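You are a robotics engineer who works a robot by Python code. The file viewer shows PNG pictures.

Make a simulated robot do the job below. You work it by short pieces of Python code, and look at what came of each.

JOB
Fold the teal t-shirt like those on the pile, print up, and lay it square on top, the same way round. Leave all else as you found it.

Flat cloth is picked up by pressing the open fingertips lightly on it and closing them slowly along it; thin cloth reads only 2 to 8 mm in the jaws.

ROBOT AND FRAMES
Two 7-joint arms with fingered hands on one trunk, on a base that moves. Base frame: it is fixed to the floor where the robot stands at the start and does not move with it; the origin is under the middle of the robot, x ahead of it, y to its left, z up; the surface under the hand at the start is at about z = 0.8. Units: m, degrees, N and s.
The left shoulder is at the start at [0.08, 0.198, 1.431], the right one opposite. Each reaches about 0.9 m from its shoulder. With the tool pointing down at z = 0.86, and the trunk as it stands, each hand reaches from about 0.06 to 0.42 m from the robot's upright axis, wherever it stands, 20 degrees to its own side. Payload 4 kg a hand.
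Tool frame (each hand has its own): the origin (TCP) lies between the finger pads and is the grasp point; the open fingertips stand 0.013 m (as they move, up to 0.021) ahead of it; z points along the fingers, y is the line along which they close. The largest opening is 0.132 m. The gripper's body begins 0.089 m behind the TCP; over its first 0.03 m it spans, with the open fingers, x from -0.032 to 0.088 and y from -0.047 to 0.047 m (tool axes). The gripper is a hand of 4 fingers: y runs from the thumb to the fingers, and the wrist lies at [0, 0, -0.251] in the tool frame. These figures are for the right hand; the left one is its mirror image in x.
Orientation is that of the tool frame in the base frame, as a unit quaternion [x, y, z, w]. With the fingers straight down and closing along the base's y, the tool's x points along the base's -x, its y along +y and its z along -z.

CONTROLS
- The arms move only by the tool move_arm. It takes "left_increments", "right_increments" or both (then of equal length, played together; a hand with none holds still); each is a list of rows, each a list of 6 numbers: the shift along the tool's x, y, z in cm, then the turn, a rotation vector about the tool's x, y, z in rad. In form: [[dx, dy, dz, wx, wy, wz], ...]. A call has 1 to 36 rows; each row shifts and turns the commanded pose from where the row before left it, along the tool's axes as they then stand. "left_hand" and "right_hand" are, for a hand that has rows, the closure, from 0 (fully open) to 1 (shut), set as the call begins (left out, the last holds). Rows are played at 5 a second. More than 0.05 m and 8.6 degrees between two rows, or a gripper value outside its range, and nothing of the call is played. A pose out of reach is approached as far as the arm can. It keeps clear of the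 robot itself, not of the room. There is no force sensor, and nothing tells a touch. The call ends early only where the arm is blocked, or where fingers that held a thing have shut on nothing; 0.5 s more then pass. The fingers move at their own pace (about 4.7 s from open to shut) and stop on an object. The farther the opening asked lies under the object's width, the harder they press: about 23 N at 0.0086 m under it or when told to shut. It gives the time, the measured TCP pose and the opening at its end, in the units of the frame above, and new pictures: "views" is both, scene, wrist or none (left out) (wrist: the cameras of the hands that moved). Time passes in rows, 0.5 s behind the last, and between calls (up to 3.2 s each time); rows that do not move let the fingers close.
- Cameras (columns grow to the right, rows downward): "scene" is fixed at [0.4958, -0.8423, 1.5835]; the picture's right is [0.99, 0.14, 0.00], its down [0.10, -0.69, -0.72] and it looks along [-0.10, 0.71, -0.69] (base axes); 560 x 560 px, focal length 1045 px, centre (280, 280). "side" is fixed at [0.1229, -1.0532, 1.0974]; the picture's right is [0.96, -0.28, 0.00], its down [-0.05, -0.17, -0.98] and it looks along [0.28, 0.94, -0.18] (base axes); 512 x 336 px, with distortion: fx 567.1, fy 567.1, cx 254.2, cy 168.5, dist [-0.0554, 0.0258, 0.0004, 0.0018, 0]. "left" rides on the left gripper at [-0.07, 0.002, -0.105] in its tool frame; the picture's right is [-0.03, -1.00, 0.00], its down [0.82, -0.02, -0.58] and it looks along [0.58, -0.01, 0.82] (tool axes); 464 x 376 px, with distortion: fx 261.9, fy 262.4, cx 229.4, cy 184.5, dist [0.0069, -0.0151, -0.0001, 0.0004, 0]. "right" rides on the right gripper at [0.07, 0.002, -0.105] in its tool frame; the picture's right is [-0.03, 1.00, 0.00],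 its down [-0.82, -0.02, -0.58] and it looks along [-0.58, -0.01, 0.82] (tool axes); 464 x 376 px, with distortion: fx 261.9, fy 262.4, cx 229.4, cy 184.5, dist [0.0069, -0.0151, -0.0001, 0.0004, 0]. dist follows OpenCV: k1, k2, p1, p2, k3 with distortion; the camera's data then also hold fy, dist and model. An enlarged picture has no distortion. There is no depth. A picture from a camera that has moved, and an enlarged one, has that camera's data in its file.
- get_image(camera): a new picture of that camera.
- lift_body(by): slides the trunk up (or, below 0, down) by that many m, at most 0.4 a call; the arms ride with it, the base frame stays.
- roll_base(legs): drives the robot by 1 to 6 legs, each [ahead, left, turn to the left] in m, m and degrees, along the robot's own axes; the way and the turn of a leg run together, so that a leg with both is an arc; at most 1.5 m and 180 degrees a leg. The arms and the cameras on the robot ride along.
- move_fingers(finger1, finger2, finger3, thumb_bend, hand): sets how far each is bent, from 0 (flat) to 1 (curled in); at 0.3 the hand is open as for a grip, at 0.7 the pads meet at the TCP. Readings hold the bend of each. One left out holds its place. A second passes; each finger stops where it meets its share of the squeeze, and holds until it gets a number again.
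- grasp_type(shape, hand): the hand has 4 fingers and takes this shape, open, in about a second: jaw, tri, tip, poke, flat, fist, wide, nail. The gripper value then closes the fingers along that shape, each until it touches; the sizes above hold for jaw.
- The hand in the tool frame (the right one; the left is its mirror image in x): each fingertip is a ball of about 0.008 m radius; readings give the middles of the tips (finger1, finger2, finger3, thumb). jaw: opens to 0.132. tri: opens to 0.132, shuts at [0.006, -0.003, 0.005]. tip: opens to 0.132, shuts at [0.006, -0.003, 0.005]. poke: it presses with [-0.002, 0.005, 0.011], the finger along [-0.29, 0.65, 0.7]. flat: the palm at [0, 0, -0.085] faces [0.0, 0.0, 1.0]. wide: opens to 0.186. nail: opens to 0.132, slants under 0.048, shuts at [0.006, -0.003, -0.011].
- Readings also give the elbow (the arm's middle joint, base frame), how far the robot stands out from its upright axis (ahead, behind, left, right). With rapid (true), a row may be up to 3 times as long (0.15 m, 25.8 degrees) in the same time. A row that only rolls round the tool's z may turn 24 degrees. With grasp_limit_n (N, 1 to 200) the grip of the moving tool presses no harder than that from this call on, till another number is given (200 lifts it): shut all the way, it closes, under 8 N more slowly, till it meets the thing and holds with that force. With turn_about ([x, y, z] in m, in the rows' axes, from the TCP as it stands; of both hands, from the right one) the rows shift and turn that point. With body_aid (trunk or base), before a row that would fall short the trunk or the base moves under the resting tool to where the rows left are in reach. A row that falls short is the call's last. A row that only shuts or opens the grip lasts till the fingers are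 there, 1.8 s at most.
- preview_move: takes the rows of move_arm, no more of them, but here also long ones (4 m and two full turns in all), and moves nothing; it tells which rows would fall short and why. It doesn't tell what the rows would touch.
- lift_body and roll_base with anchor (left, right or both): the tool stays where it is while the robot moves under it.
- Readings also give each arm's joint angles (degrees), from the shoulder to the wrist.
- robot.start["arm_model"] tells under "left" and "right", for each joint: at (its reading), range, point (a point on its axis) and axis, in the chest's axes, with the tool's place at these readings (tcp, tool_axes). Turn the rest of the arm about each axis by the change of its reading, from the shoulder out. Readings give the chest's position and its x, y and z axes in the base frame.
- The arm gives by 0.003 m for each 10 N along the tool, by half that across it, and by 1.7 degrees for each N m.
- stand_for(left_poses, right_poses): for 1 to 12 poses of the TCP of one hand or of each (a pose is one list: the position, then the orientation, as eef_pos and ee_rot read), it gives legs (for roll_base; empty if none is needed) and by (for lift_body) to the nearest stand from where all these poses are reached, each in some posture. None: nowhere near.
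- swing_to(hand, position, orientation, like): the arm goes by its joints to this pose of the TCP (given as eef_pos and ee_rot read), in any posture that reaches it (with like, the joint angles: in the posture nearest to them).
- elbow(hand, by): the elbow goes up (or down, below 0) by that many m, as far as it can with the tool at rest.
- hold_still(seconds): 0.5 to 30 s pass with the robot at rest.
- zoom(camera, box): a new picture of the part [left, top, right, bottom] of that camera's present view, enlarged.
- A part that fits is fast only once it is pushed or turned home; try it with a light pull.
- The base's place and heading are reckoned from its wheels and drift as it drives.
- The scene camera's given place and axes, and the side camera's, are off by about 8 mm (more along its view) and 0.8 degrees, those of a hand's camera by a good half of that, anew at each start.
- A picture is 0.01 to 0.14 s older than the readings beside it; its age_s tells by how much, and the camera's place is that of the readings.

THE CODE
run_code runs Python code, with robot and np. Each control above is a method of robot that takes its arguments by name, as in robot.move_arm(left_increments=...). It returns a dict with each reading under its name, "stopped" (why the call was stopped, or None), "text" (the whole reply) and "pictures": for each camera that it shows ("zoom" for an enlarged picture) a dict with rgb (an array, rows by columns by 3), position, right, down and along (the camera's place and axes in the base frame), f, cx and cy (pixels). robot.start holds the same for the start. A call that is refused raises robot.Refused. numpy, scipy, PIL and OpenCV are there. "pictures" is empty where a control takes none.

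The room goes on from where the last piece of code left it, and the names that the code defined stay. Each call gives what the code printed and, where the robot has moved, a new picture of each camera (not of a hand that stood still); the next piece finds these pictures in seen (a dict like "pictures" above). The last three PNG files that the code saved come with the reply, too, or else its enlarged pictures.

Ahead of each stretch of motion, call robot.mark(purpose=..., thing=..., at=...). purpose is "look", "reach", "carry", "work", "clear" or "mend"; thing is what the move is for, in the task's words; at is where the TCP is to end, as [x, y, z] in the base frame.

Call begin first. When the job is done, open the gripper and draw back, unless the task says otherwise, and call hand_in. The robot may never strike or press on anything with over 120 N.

Request:
begin()

```text
The code runs in /workdir/runs/start0.
clock: 0.0
left_eef_pos: [0.4587, -0.0158, 0.8991]
left_ee_rot: [0.0, 1.0, 0.0, 0.0]
left_opening: 0.1319
left_shape: jaw
left_bend: [0.3, 0.3, 0.3, 0.3]
left_fingertips: [[-0.0179, 0.0746, 0.0043], [0.0174, 0.0739, 0.0049], [0.0186, -0.0739, 0.0043], [-0.0185, -0.0738, 0.0054]]
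left_joint angles: [-29.4, 20.4, -8.8, 91.7, 133.1, 129.8, -107.4]
left_elbow: [0.191, 0.135, 1.116]
right_eef_pos: [0.3623, -0.283, 1.0004]
right_ee_rot: [0.0, 1.0, 0.0, 0.0]
right_opening: 0.1319
right_shape: jaw
right_bend: [0.3, 0.3, 0.3, 0.3]
right_fingertips: [[0.0184, 0.0742, 0.0049], [-0.0183, 0.0742, 0.0054], [-0.0179, -0.0735, 0.0044], [0.0182, -0.0736, 0.0056]]
right_joint angles: [16.8, -42.0, 69.1, 84.7, 58.4, -145.8, -48.4]
right_elbow: [0.076, -0.196, 1.173]
trunk travel left (down, up): [-0.84, 0.0]
robot x, y, heading: [0.0003, -0.001, -0.2]
stands out: [0.55, 0.28, 0.29, 0.37]
chest position: [0.0022, -0.001, 1.4304]
chest axes: [[1.0, 0.0, -0.0016], [0.0, 1.0, 0.0007], [0.0016, -0.0007, 1.0]]
at 0 s; pictures: scene, right, left, side
```

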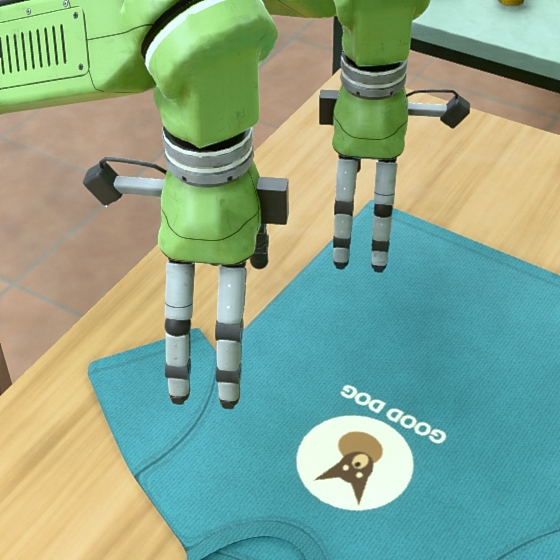

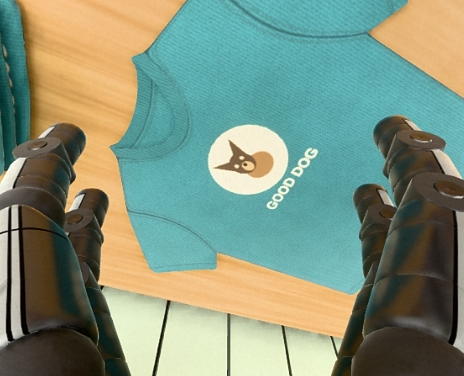

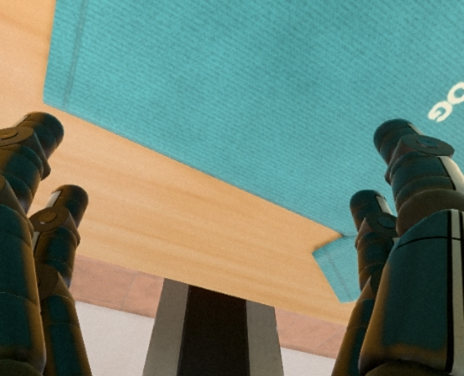

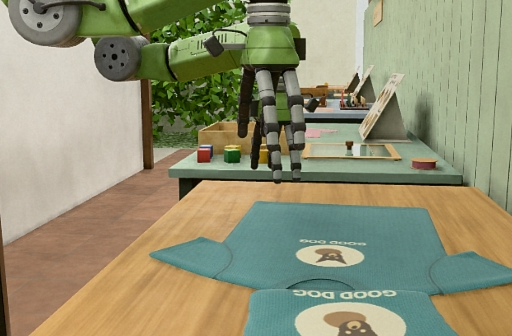

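```python
import cv2, json
from PIL import Image
s=robot.start
print(s.keys())
for k,v in s['pictures'].items():
    print(k,{a:(b if a!='rgb' else b.shape) for a,b in v.items()})
print(s['arm_model'])
def save(p,name,sc=1):
    im=Image.fromarray(np.array(p['rgb'],dtype=np.uint8))
    if sc!=1: im=im.resize((int(im.width*sc),int(im.height*sc)),Image.LANCZOS)
    im.save(name)
save(s['pictures']['side'],'a_side.png',2.5)
save(s['pictures']['right'],'a_right.png',2.5)
save(s['pictures']['scene'],'a_scene.png',2)
```

```text
dict_keys(['stopped', 'text', 'clock', 'left_eef_pos', 'left_ee_rot', 'left_opening', 'left_shape', 'left_bend', 'left_fingertips', 'left_joint angles', 'left_elbow', 'right_eef_pos', 'right_ee_rot', 'right_opening', 'right_shape', 'right_bend', 'right_fingertips', 'right_joint angles', 'right_elbow', 'trunk travel left (down, up)', 'robot x, y, heading', 'stands out', 'chest position', 'chest axes', 'pictures', 'arm_model'])
scene {'position': array([ 0.4958, -0.8423,  1.5835]), 'right': array([0.9902, 0.1394, 0.    ]), 'down': array([ 0.0965, -0.6853, -0.7218]), 'along': array([-0.1006,  0.7148, -0.6921]), 'f': 1045.0, 'cx': 280.0, 'cy': 280.0, 'age_s': 0.025, 'rgb': (560, 560, 3)}
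right {'position': array([ 0.2928, -0.2809,  1.1049]), 'right': array([2.670e-02, 9.997e-01, 5.000e-04]), 'down': array([ 0.8157, -0.0221,  0.5782]), 'along': array([ 0.578 , -0.0151, -0.816 ]), 'f': 261.9, 'cx': 229.4, 'cy': 184.5, 'fy': 262.4, 'dist': array([ 0.0069, -0.0151, -0.0001,  0.0004,  0.    ]), 'model': 'radial', 'age_s': 0.04, 'rgb': (376, 464, 3)}
left {'position': array([ 0.5274, -0.0133,  1.004 ]), 'right': array([ 2.490e-02, -9.997e-01, -8.000e-04]), 'down': array([-0.816 , -0.0208,  0.5777]), 'along': array([-0.5777, -0.0137, -0.8161]), 'f': 261.9, 'cx': 229.4, 'cy': 184.5, 'fy': 262.4, 'dist': array([ 0.0069, -0.0151, -0.0001,  0.0004,  0.    ]), 'model': 'radial', 'age_s': 0.044, 'rgb': (376, 464, 3)}
side {'position': array([ 0.1229, -1.0532,  1.0974]), 'right': array([ 0.9589, -0.2837,  0.    ]), 'down': array([-0.0497, -0.1682, -0.9845]), 'along': array([ 0.2793,  0.9441, -0.1754]), 'f': 567.1, 'cx': 254.2, 'cy': 168.5, 'fy': 567.1, 'dist': array([-0.0554,  0.0258,  0.0004,  0.0018,  0.    ]), 'model': 'radial', 'age_s': 0.042, 'rgb': (336, 512, 3)}
{'left': {'at': [-29.42, 20.41, -8.78, 91.7, 133.08, 129.82, -107.44], 'range': [[-107.0, 107.0], [-66.0, 124.0], [-26.0, 95.0], [2.0, 147.0], [-164.0, 164.0], [-164.0, 164.0], [-172.0, 172.0]], 'point': [[0.0776, 0.1986, 0.1002], [0.0778, 0.1986, 0.0001], [0.129, 0.1697, -0.1572], [0.1895, 0.1356, -0.3143], [0.2795, 0.0848, -0.3266], [0.4553, -0.0143, -0.2784], [0.4555, -0.0144, -0.3484]], 'axis': [[-0.0016, 0.0007, 1.0], [-0.4913, -0.871, -0.0001], [-0.4913, -0.871, -0.0001], [-0.4913, -0.871, -0.0001], [-0.8472, 0.4778, -0.2324], [-0.2612, 0.8263, 0.499], [-0.0024, 0.0007, 1.0]], 'slides': [False, False, False, False, False, False, False], 'tcp': [0.4559, -0.0145, -0.5298], 'tool_axes': [[-1.0, -0.0006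, -0.0024], [-0.0006, 1.0, -0.0006], [0.0024, -0.0007, -1.0]]}, 'right': {'at': [16.79, -42.03, 69.12, 84.72, 58.39, -145.79, -48.35], 'range': [[-107.0, 107.0], [-66.0, 124.0], [-26.0, 95.0], [2.0, 147.0], [-164.0, 164.0], [-164.0, 164.0], [-172.0, 172.0]], 'point': [[0.0776, -0.1964, 0.1005], [0.0778, -0.1965, 0.0004], [-0.0297, -0.1641, -0.1245], [0.0744, -0.1956, -0.2575], [0.174, -0.2256, -0.2545], [0.3583, -0.2812, -0.1771], [0.3586, -0.2813, -0.2471]], 'axis': [[0.0016, -0.0007, -1.0], [-0.2888, -0.9574, 0.0002], [-0.2888, -0.9574, 0.0002], [-0.2888, -0.9574, 0.0002], [0.8883, -0.2679, 0.373], [0.5765, -0.6482, -0.4975], [0.0031, -0.0014, -1.0]], 'slides': [False, False, False, False, False, False, False], 'tcp': [0.3591, -0.2815, -0.4284], 'tool_axes': [[-1.0, 0.0007, -0.0031], [0.0007, 1.0, -0.0014], [0.0031, -0.0014, -1.0]]}}
at 0 s; pictures: a_side.png, a_right.png, a_scene.png
```

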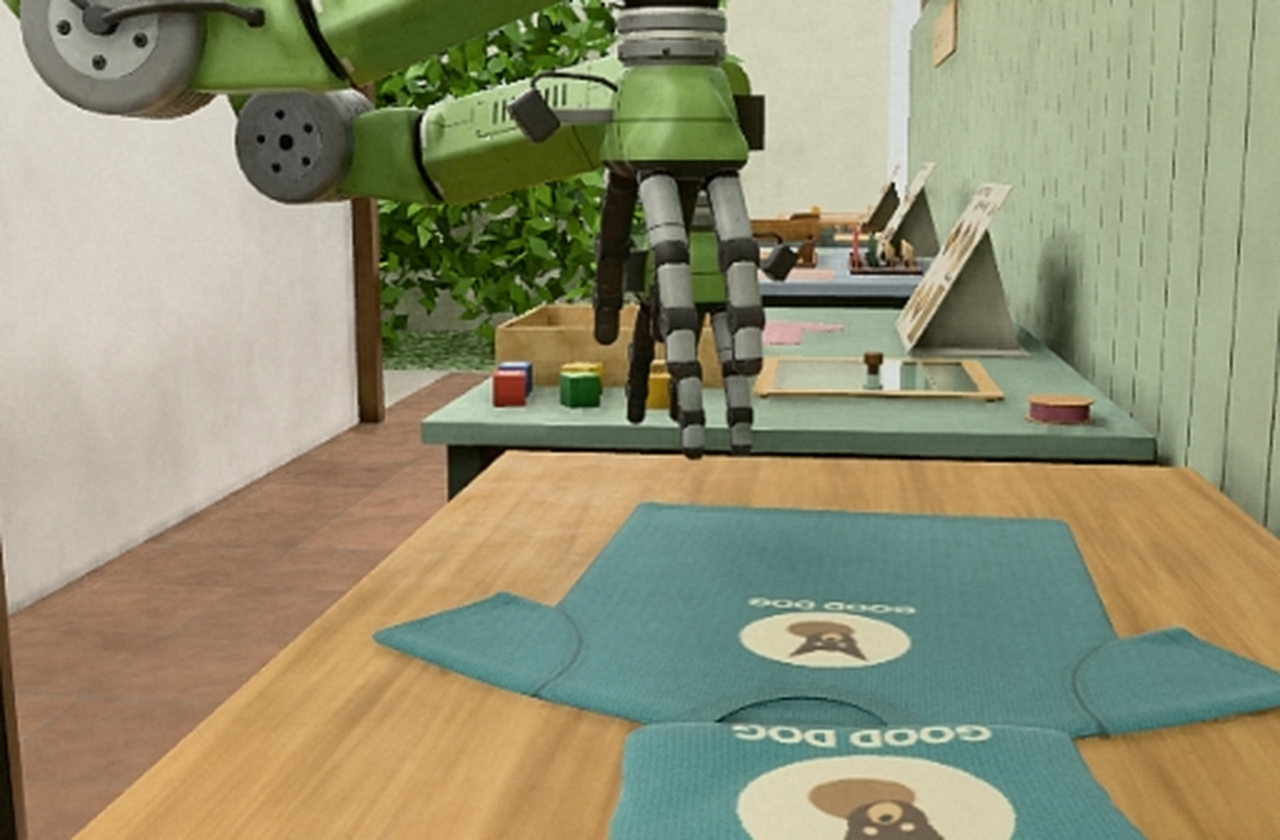

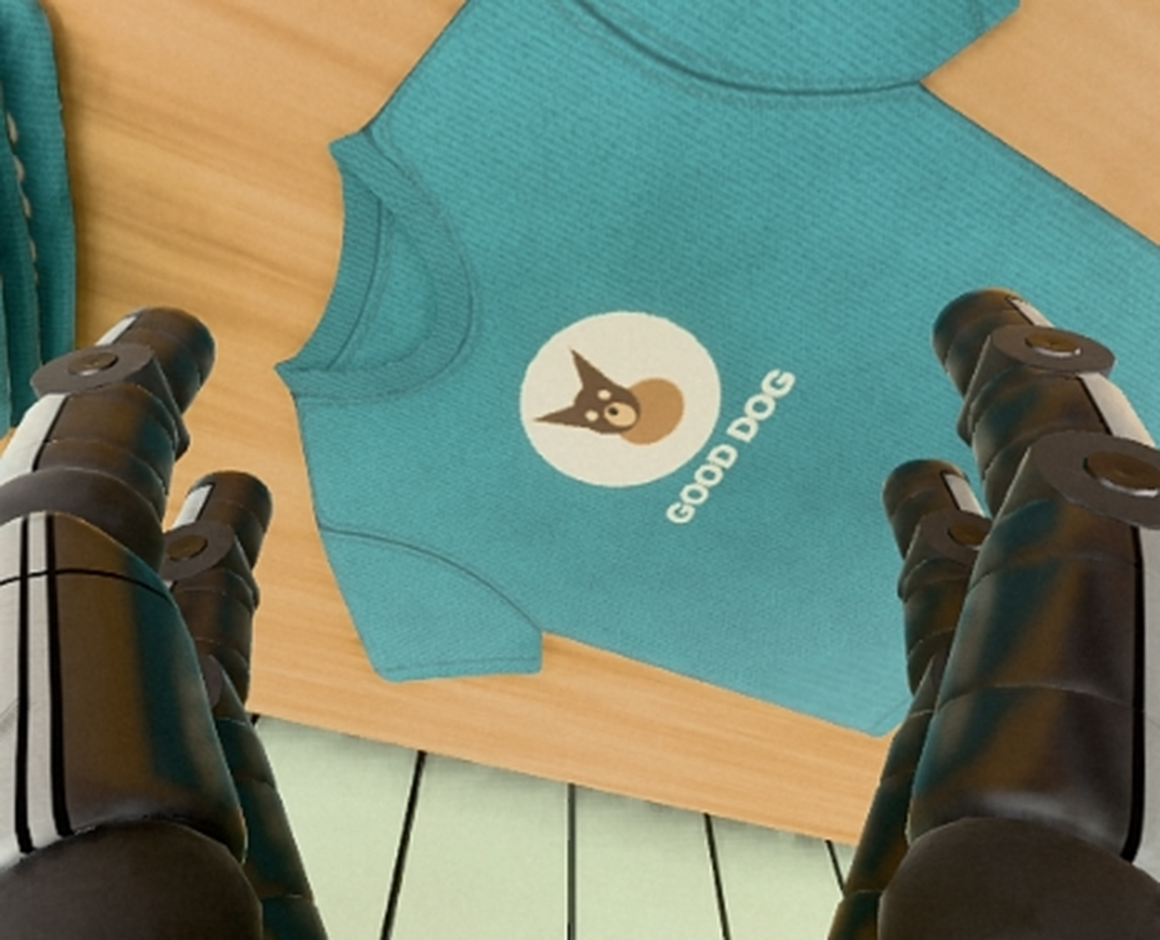

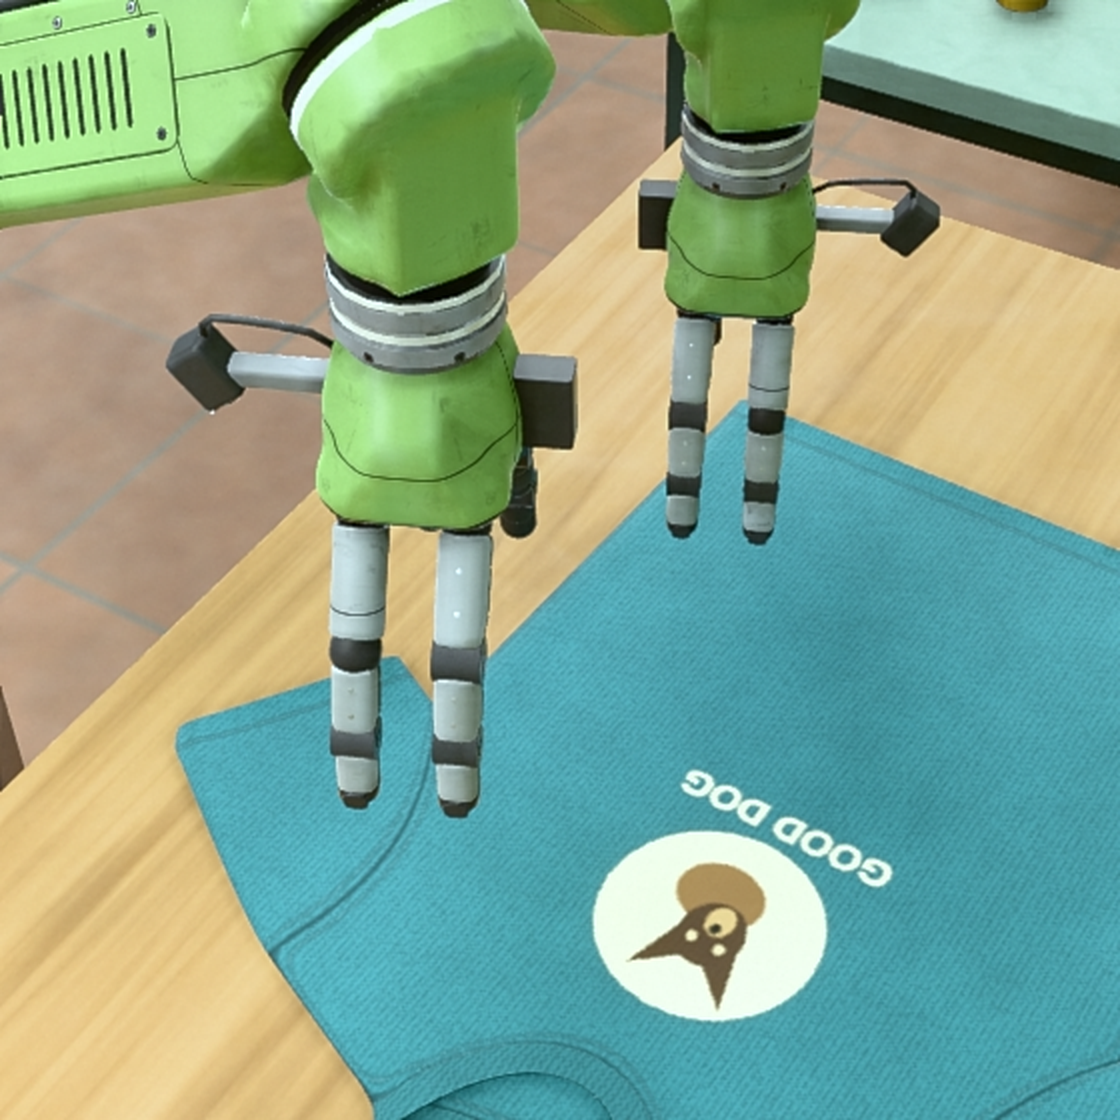

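```python
from scipy.spatial.transform import Rotation as Rot
def proj(c,P):
    P=np.asarray(P,float); d=P-np.asarray(c['position'])
    z=d@np.asarray(c['along']); x=d@np.asarray(c['right'])/z; y=d@np.asarray(c['down'])/z
    if 'dist' in c and c['dist'] is not None:
        k1,k2,p1,p2,k3=c['dist']; r2=x*x+y*y; r2c=np.minimum(r2,1.8)
        g=1+k1*r2c+k2*r2c**2+k3*r2c**3
        x,y=x*g+2*p1*x*y+p2*(r2+2*x*x), y*g+p1*(r2+2*y*y)+2*p2*x*y
    u=c['cx']+c['f']*x; v=c['cy']+c.get('fy',c['f'])*y
    return np.stack([u,v],-1),z
def ray(c,u,v):
    x=(u-c['cx'])/c['f']; y=(v-c['cy'])/c.get('fy',c['f'])
    if 'dist' in c and c['dist'] is not None:
        x,y=cv2.undistortPoints(np.array([[[x,y]]],float),np.eye(3),np.array(c['dist'],float))[0,0]
    d=np.asarray(c['along'])+x*np.asarray(c['right'])+y*np.asarray(c['down'])
    return np.asarray(c['position']),d/np.linalg.norm(d)
def unp(c,u,v,z=0.8):
    o,d=ray(c,u,v); return o+d*(z-o[2])/d[2]
def tri(obs):
    A=np.zeros((3,3));b=np.zeros(3)
    rs=[ray(*o) for o in obs]
    for o,d in rs:
        M=np.eye(3)-np.outer(d,d);A+=M;b+=M@o
    p=np.linalg.solve(A,b)
    return p,[np.linalg.norm(np.cross(p-o,d)) for o,d in rs]
def ortho(c,z=0.8,xr=(0.0,1.1),yr=(-0.9,0.4),res=0.0013,grid=True):
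    # image: up=+x, left=+y
    xs=np.arange(xr[1],xr[0],-res); ys=np.arange(yr[1],yr[0],-res)
    X,Y=np.meshgrid(xs,ys,indexing='ij')
    uv,zz=proj(c,np.stack([X,Y,np.full_like(X,z)],-1))
    uv[zz<0.02]=-100
    im=cv2.remap(np.array(c['rgb'],np.uint8),uv[...,0].astype(np.float32),uv[...,1].astype(np.float32),cv2.INTER_CUBIC)
    if grid:
        for x in np.arange(np.ceil(xr[0]*10)/10,xr[1],0.1):
            r=int((xr[1]-x)/res); cv2.line(im,(0,r),(im.shape[1],r),(255,255,255),1); cv2.putText(im,'%.1f'%x,(2,r-2),0,0.45,(255,0,0),1)
        for y in np.arange(np.ceil(yr[0]*10)/10,yr[1],0.1):
            r=int((yr[1]-y)/res); cv2.line(im,(r,0),(r,im.shape[0]),(255,255,255),1); cv2.putText(im,'%.1f'%y,(r+2,12),0,0.45,(255,0,0),1)
    return im
P0=s['pictures']
np.set_printoptions(precision=4,suppress=True)
print('print centre',tri([(P0['scene'],355,462.5),(P0['right'],248,159.5),(P0['side'],330,255.5)]))
print('hem near',tri([(P0['scene'],371,200),(P0['left'],44,102),(P0['side'],255.5,201)]))
print('armpit near',tri([(P0['right'],368,33),(P0['left'],343,236),(P0['side'],222.5,242)]))
print('sleeve tip near',tri([(P0['scene'],88,366),(P0['side'],149.5,254.5)]))
print('hem far',tri([(P0['right'],352,294),(P0['side'],426,208)]))
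for k in ['scene','right','side']:
    Image.fromarray(ortho(P0[k])).save('o_%s.png'%k)
```

```text
print centre (array([ 0.4796, -0.2606,  0.7984]), [np.float64(0.004113894333930697), np.float64(0.008721738685403236), np.float64(0.005991112623484538)])
hem near (array([0.4678, 0.116 , 0.8081]), [np.float64(0.0060433690692746405), np.float64(0.008777267029766835), np.float64(0.003918322565669126)])
armpit near (array([ 0.3278, -0.1424,  0.8051]), [np.float64(0.003637085282929362), np.float64(0.00527292725267913), np.float64(0.007746677663850815)])
sleeve tip near (array([ 0.209 , -0.1853,  0.8053]), [np.float64(0.0024699000161897827), np.float64(0.0024699000161898985)])
hem far (array([ 0.7955, -0.044 ,  0.8015]), [np.float64(0.006030064305571935), np.float64(0.006030064305571873)])
at 0 s; pictures: o_scene.png, o_right.png, o_side.png
```

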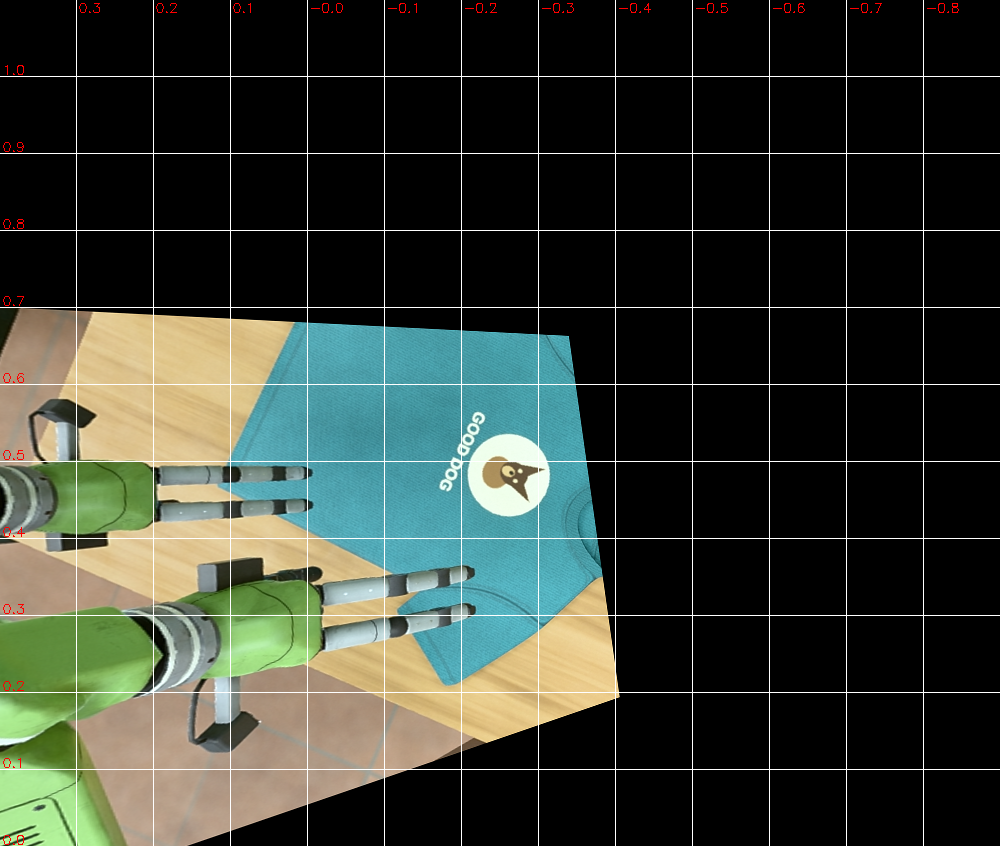

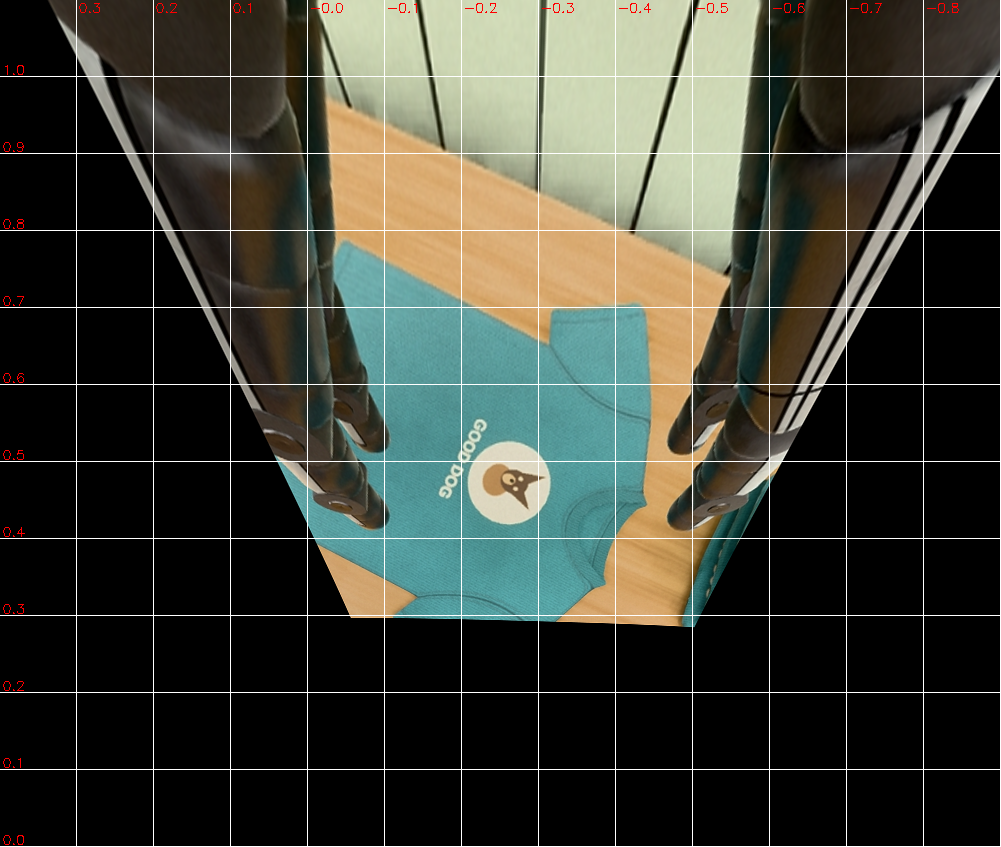

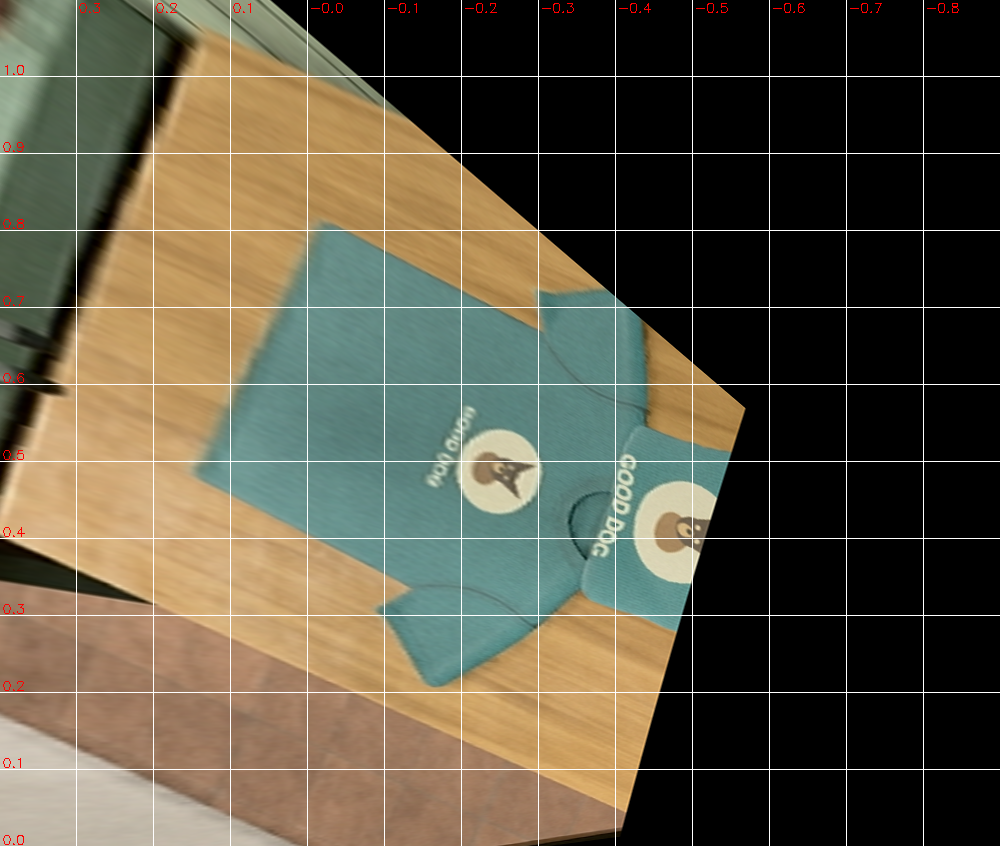

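```python
z1=robot.zoom(camera='side',box=[220,236,470,336])
z2=robot.zoom(camera='right',box=[0,0,100,200])
z3=robot.zoom(camera='side',box=[130,170,512,336])
for z in (z1,z2,z3):
    print({a:(b if a!='rgb' else b.shape) for a,b in z['pictures']['zoom'].items()})
```

```text
{'position': array([ 0.1229, -1.0532,  1.0974]), 'right': array([ 0.9589, -0.2837,  0.    ]), 'down': array([-0.0497, -0.1682, -0.9845]), 'along': array([ 0.2793,  0.9441, -0.1754]), 'f': 1151.3, 'cx': 69.8, 'cy': -15.9, 'age_s': 0.042, 'rgb': (333, 512, 3)}
{'position': array([ 0.2928, -0.2809,  1.1049]), 'right': array([0.0267, 0.9997, 0.0005]), 'down': array([ 0.8157, -0.0221,  0.5782]), 'along': array([ 0.578 , -0.0151, -0.816 ]), 'f': 490.7, 'cx': 452.9, 'cy': 351.0, 'age_s': 0.04, 'rgb': (380, 464, 3)}
{'position': array([ 0.1229, -1.0532,  1.0974]), 'right': array([ 0.9589, -0.2837,  0.    ]), 'down': array([-0.0497, -0.1682, -0.9845]), 'along': array([ 0.2793,  0.9441, -0.1754]), 'f': 752.0, 'cx': 166.1, 'cy': 105.0, 'age_s': 0.042, 'rgb': (333, 512, 3)}
at 0 s; pictures: 002_zoom.png, 003_zoom.png, 004_zoom.png
```

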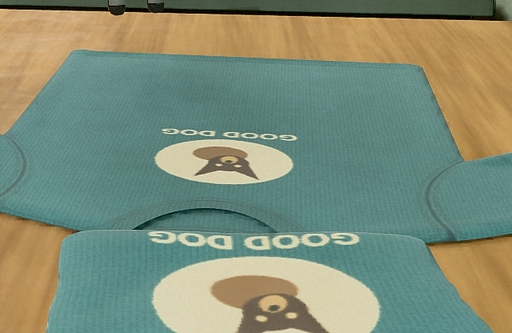

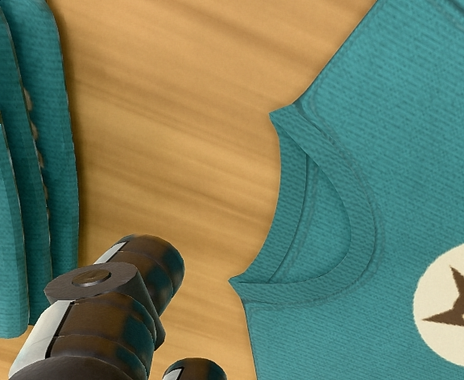

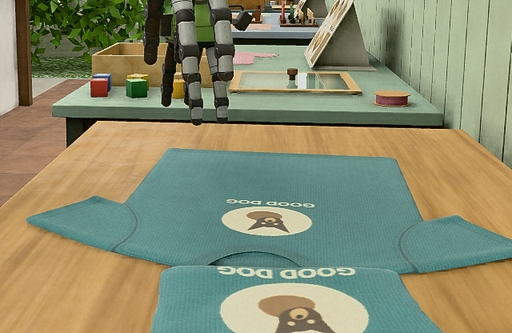

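```python
z1=robot.zoom(camera='side',box=[275,262,365,302])
z2=robot.zoom(camera='scene',box=[170,470,330,560])
z3=robot.zoom(camera='left',box=[10,20,130,140])
```

```text
at 0 s; pictures: 005_zoom.png, 006_zoom.png, 007_zoom.png
```

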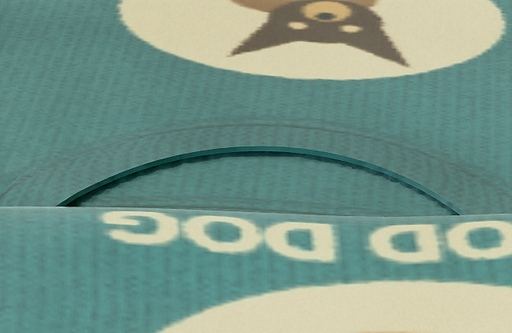

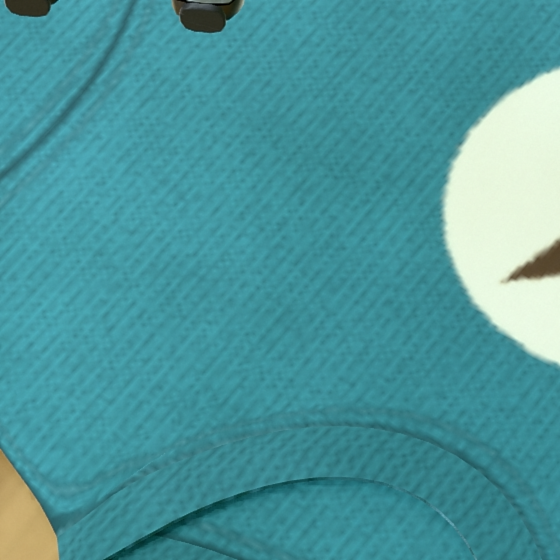

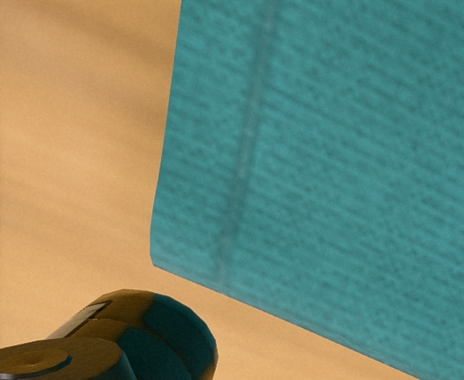

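```python
z1=robot.zoom(camera='scene',box=[70,310,200,420])
z2=robot.zoom(camera='right',box=[0,0,70,90])
z3=robot.zoom(camera='right',box=[0,90,80,190])
```

```text
at 0 s; pictures: 008_zoom.png, 009_zoom.png, 010_zoom.png
```

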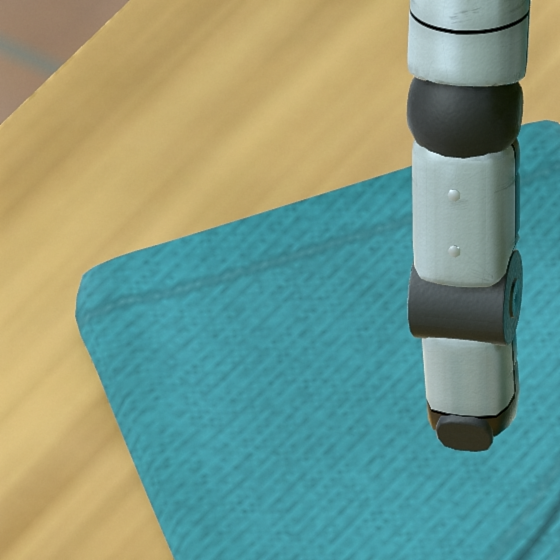

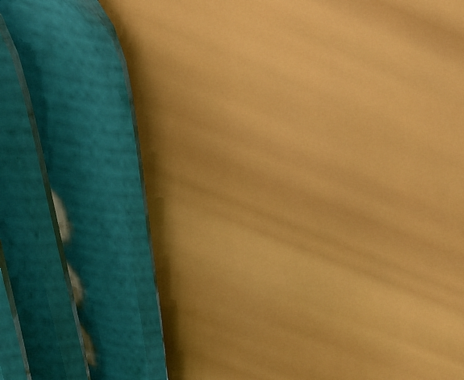

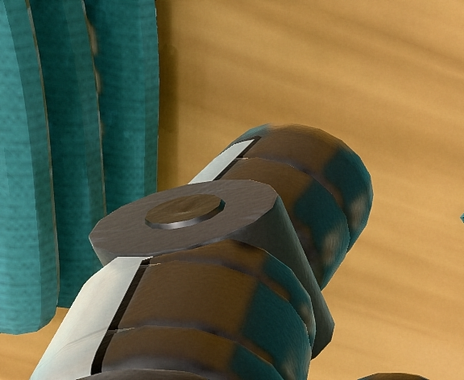

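```python
def tips(r,h):
    R=Rot.from_quat(r[h+'_ee_rot']); return np.array(r[h+'_eef_pos'])+R.apply(np.array(r[h+'_fingertips']))
def overlay(c,pts,box,sc=4,rad=0.008):
    im=np.array(c['rgb'],np.uint8)[box[1]:box[3],box[0]:box[2]]
    im=cv2.resize(im,None,fx=sc,fy=sc,interpolation=cv2.INTER_CUBIC)
    uv,z=proj(c,pts)
    for (u,v),zz in zip(uv,z):
        p=(int(round((u-box[0])*sc)),int(round((v-box[1])*sc)))
        cv2.circle(im,p,max(1,int(c['f']*rad/zz*sc)),(255,0,0),1); cv2.circle(im,p,1,(255,0,0),-1)
    return im
T=np.vstack([tips(s,'left'),tips(s,'right')])
print(T)
print(proj(P0['scene'],T)[0]); print(proj(P0['side'],T)[0])
Image.fromarray(overlay(P0['scene'],T,(140,170,420,430),4)).save('c1.png')
Image.fromarray(overlay(P0['side'],T,(220,100,320,200),8)).save('c2.png')
Image.fromarray(overlay(P0['right'],T[4:],(0,0,464,376),2.5)).save('c3.png')
```

```text
[[ 0.4766  0.0588  0.8948]
 [ 0.4413  0.0581  0.8942]
 [ 0.4401 -0.0897  0.8948]
 [ 0.4772 -0.0896  0.8937]
 [ 0.3439 -0.2088  0.9955]
 [ 0.3806 -0.2088  0.995 ]
 [ 0.3802 -0.3565  0.996 ]
 [ 0.3441 -0.3566  0.9948]]
[[379.2249 166.188 ]
 [346.3938 164.2243]
 [330.9673 255.388 ]
 [368.8632 259.7406]
 [205.8383 250.8884]
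 [249.1179 255.4548]
 [216.1842 389.1887]
 [168.0089 385.1061]]
[[265.5455 166.03  ]
 [249.3871 167.1981]
 [271.1082 180.3688]
 [290.2394 179.8256]
 [236.3354 134.4353]
 [259.0305 133.9746]
 [291.4347 145.6318]
 [265.339  147.6212]]
at 0 s; pictures: c1.png, c2.png, c3.png
```

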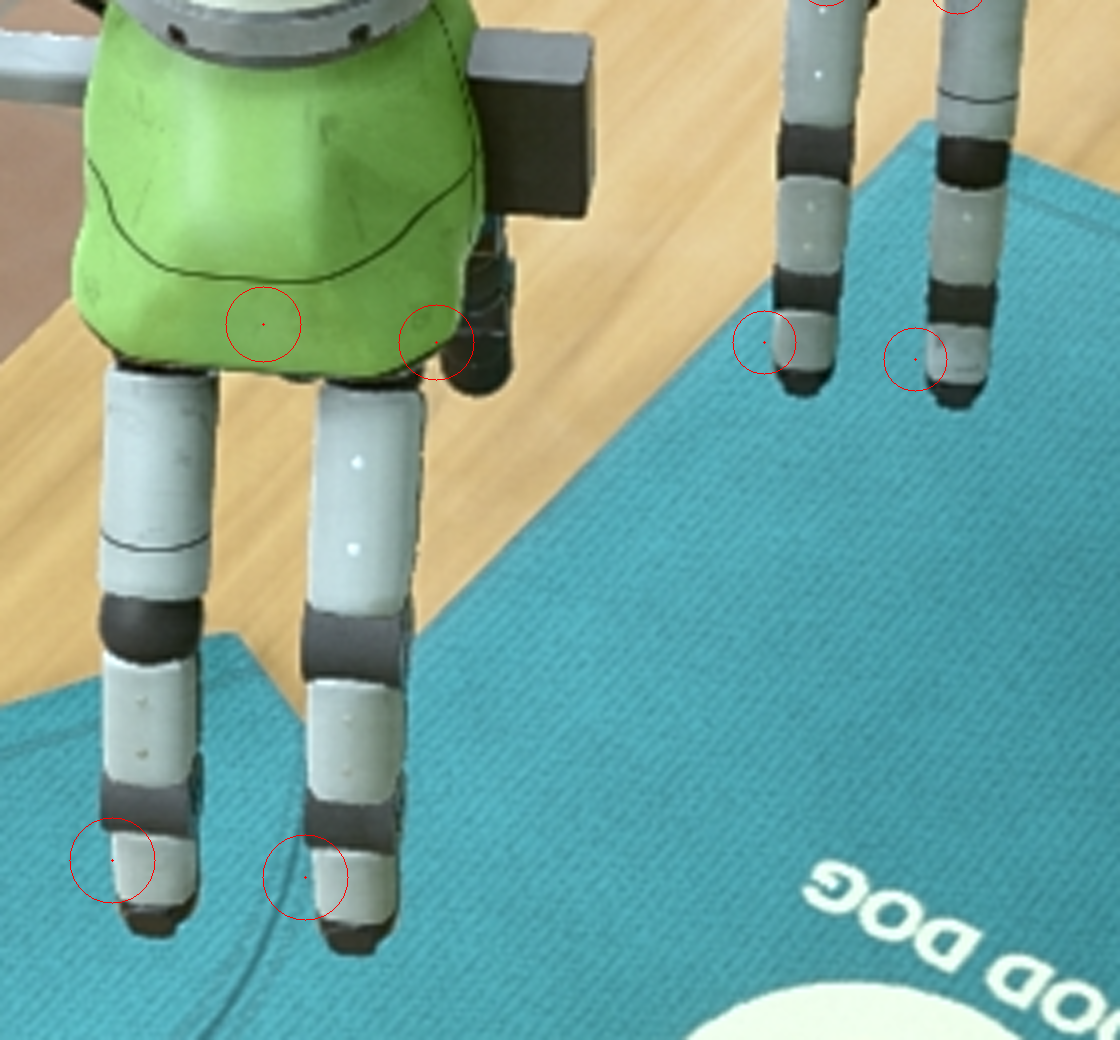

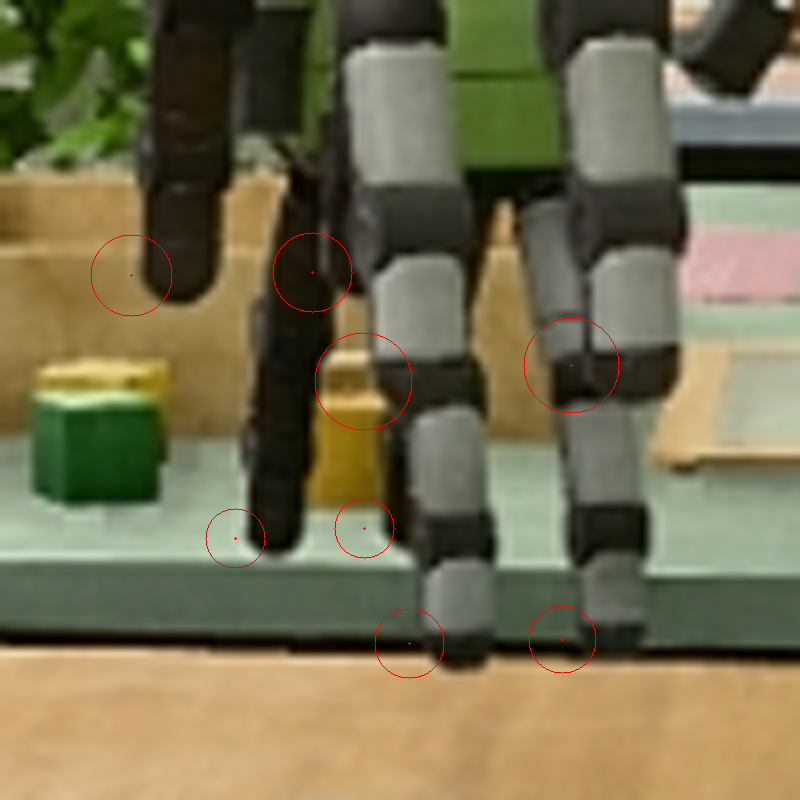

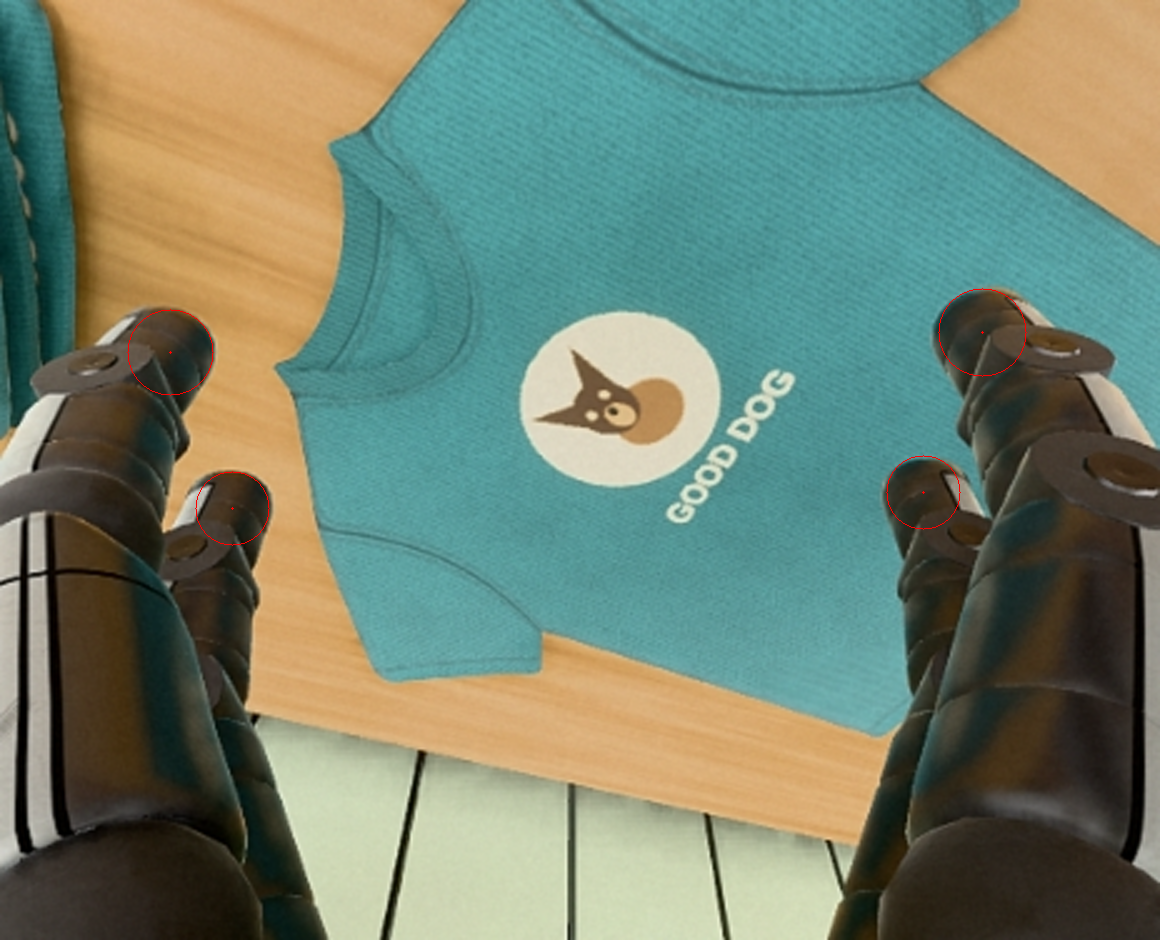

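```python
from scipy.optimize import least_squares
def adj(c,p):
    # p: 3 shift, 3 rot in camera axes
    M=np.array([c['right'],c['down'],c['along']],float).T
    U,_,Vt=np.linalg.svd(M);M=U@Vt
    M2=M@Rot.from_rotvec(p[3:6]).as_matrix()
    d=dict(c); d['position']=np.asarray(c['position'])+M@p[:3]; d['right'],d['down'],d['along']=M2.T
    return d
known=[('scene',T[2],(341,260.5)),('scene',T[3],(379.3,263.8)),('scene',T[7],(178.8,392)),('scene',T[6],(229,396.5)),('scene',T[5],(259,259.3)),
 ('side',T[4],(242.5,133.1)),('side',T[1],(254.4,166)),('side',T[2],(277.2,179.4)),('side',T[3],(296.5,178.4)),
 ('right',T[7],(170/2.5,351/2.5)),('right',T[6],(233/2.5,508/2.5)),('right',T[4],(981/2.5,333/2.5)),('right',T[5],(922/2.5,496/2.5))]
feat={
 'ear1':[('scene',(629/2,960/2)),('right',(571/2.5,348/2.5))],
 'ear2':[('scene',(717/2,1010/2)),('right',(533/2.5,420/2.5))],
 'nose':[('scene',(715/2,929/2)),('right',(613/2.5,411/2.5)),('side',(831/2.5,638/2.5))],
 'hemN':[('scene',(741/2,400/2)),('left',(43.5,102)),('side',(638/2.5,503/2.5))],
 'hemF':[('right',(879/2.5,738/2.5)),('side',(1066/2.5,520/2.5))],
 'pitN':[('right',(920/2.5,82/2.5)),('left',(343,236)),('side',(556/2.5,606/2.5))],
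 'pitF':[('right',(543/2.5,630/2.5)),('side',(1117/2.5,640/2.5))],
 'tipN':[('scene',(174/2,730/2)),('side',(371/2.5,637/2.5))],
 'cufN':[('scene',(399/2,655/2)),('side',(503/2.5,592/2.5)),('left',(312,253))],
 'cufF':[('right',(541/2.5,672/2.5)),('side',(1184/2.5,628/2.5))],
 'shN':[('scene',(267/2,957/2)),('side',(533/2.5,697/2.5))],
 'shF':[('right',(318/2.5,526/2.5)),('side',(1108/2.5,737/2.5))],
 'neckN':[('scene',(372/2,1092/2)),('right',(366/2.5,126/2.5))],
}
cams=['scene','side','right','left']; fn=list(feat)
x0=np.concatenate([np.zeros(24),[0.803]]+[unp(P0[feat[k][0][0]],*feat[k][0][1])[:2] for k in fn])
def res(x):
    C={k:adj(P0[k],x[6*i:6*i+6]) for i,k in enumerate(cams)}; r=[]
    for i,k in enumerate(cams):
        sp,sr=(0.006,0.009) if i<2 else (0.003,0.005)
        r+=list(x[6*i:6*i+3]/sp)+list(x[6*i+3:6*i+6]/sr)
    for k,p,uv in known: r+=list((proj(C[k],p)[0]-uv)/(1.5 if k=='scene' else 1.0))
    for j,k in enumerate(fn):
        p=np.r_[x[25+2*j:27+2*j],x[24]]
        for c,uv in feat[k]: r+=list((proj(C[c],p)[0]-uv)/(1.5 if c in('scene','left') else 0.8))
    return np.array(r)
sol=least_squares(res,x0,loss='soft_l1'); x=sol.x
print(x[:24].reshape(4,6),x[24],np.sqrt(np.mean(sol.fun**2)))
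cov=np.linalg.inv(sol.jac.T@sol.jac); print('sd z',np.sqrt(cov[24,24]))
CAL={k:x[6*i:6*i+6].copy() for i,k in enumerate(cams)}
F={k:x[25+2*j:27+2*j] for j,k in enumerate(fn)}
for k in F: print(k,F[k])
for a,b in [('hemN','hemF'),('pitN','pitF'),('cufN','cufF'),('shN','shF')]:
    d=F[b]-F[a]; print(a,b,np.linalg.norm(d),np.degrees(np.arctan2(d[1],d[0])),(F[a]+F[b])/2)
for a,b in [('pitN','hemN'),('pitF','hemF')]:
    d=F[b]-F[a]; print(a,b,np.linalg.norm(d),np.degrees(np.arctan2(d[1],d[0]))-90)
```

```text
[[-0.003  -0.0014 -0.0008  0.0036 -0.0068  0.0109]
 [-0.005  -0.0031  0.0056 -0.0053 -0.0053  0.0009]
 [ 0.     -0.0005 -0.0003 -0.0032  0.0007 -0.003 ]
 [ 0.0027 -0.0015  0.005   0.0009  0.0017  0.0003]] 0.8033786255127573 0.5959476848325578
sd z 0.0013511963736359811
ear1 [ 0.4374 -0.2858]
ear2 [ 0.4792 -0.3074]
nose [ 0.4745 -0.2639]
hemN [0.4595 0.1211]
hemF [ 0.7852 -0.0459]
pitN [ 0.3243 -0.143 ]
pitF [ 0.6498 -0.3112]
tipN [ 0.1964 -0.1768]
cufN [ 0.2962 -0.1121]
cufF [ 0.6973 -0.3144]
shN [ 0.2744 -0.305 ]
shF [ 0.5525 -0.4437]
neckN [ 0.3351 -0.3681]
hemN hemF 0.36594984508735595 -27.14185411917241 [0.6224 0.0376]
pitN pitF 0.36638371012495036 -27.336148524051804 [ 0.4871 -0.2271]
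cufN cufF 0.4492670883231387 -26.770604563695784 [ 0.4968 -0.2133]
shN shF 0.31071536959183715 -26.506254819971172 [ 0.4134 -0.3744]
pitN hemN 0.2966393431713387 -27.113620426896738
pitF hemF 0.297882300814733 -27.030692157549453
at 0 s; pictures: none, as the robot has not moved
```

```python
TH=np.radians(-27.1)
EA=np.array([np.cos(TH),np.sin(TH),0]); EB=np.array([-np.sin(TH),np.cos(TH),0]); EZ=np.array([0,0,1.])
def W(a,b,z): return a*EA+b*EB+z*EZ
def AB(p): p=np.asarray(p,float); return np.array([p[:2]@EA[:2],p[:2]@EB[:2]]+([p[2]] if len(p)>2 else []))
def cal(c,name): return adj(c,CAL[name])
def orth(c,z=0.803,ar=(0.15,0.9),br=(-0.65,0.45),res=0.001,step=0.1):
    A,B=np.meshgrid(np.arange(ar[1],ar[0],-res),np.arange(br[1],br[0],-res),indexing='ij')
    P=A[...,None]*EA+B[...,None]*EB+z*EZ
    uv,zz=proj(c,P); uv-=0.5; uv[zz<0.02]=-100
    im=cv2.remap(np.array(c['rgb'],np.uint8),uv[...,0].astype(np.float32),uv[...,1].astype(np.float32),cv2.INTER_CUBIC)
    g=im.copy()
    for x in np.arange(np.ceil(ar[0]/step)*step,ar[1],step):
        r=int(round((ar[1]-x)/res)); cv2.line(g,(0,r),(im.shape[1],r),(255,255,255),1)
    for y in np.arange(np.ceil(br[0]/step)*step,br[1],step):
        r=int(round((br[1]-y)/res)); cv2.line(g,(r,0),(r,im.shape[0]),(255,255,255),1)
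    im=cv2.addWeighted(im,0.6,g,0.4,0)
    for x in np.arange(np.ceil(ar[0]/step)*step,ar[1],step):
        r=int(round((ar[1]-x)/res)); cv2.putText(im,'%.2f'%x,(2,r-2),0,0.45,(255,0,0),1)
    for y in np.arange(np.ceil(br[0]/step)*step,br[1],step):
        r=int(round((br[1]-y)/res)); cv2.putText(im,'%.2f'%y,(r+2,12),0,0.45,(255,0,0),1)
    return im
def sv(im,n): Image.fromarray(im).save(n)
for k in F: print(k,AB(F[k]))
sv(orth(cal(P0['right'],'right')),'o1.png')
sv(orth(cal(P0['side'],'side')),'o2.png')
sv(orth(cal(P0['side'],'side'),z=0.86,ar=(0.35,0.75),br=(-0.6,-0.2),res=0.0005,step=0.05),'o3.png')
```

```text
ear1 [ 0.5195 -0.0552]
ear2 [ 0.5666 -0.0554]
nose [ 0.5426 -0.0187]
hemN [0.3539 0.3171]
hemF [0.7199 0.3168]
pitN [0.3539 0.0205]
pitF [0.7202 0.019 ]
tipN [ 0.2553 -0.0679]
cufN [0.3148 0.0352]
cufF [0.764  0.0378]
shN [ 0.3832 -0.1465]
shF [ 0.6939 -0.1433]
neckN [ 0.466 -0.175]
at 0 s; pictures: o1.png, o2.png, o3.png
```

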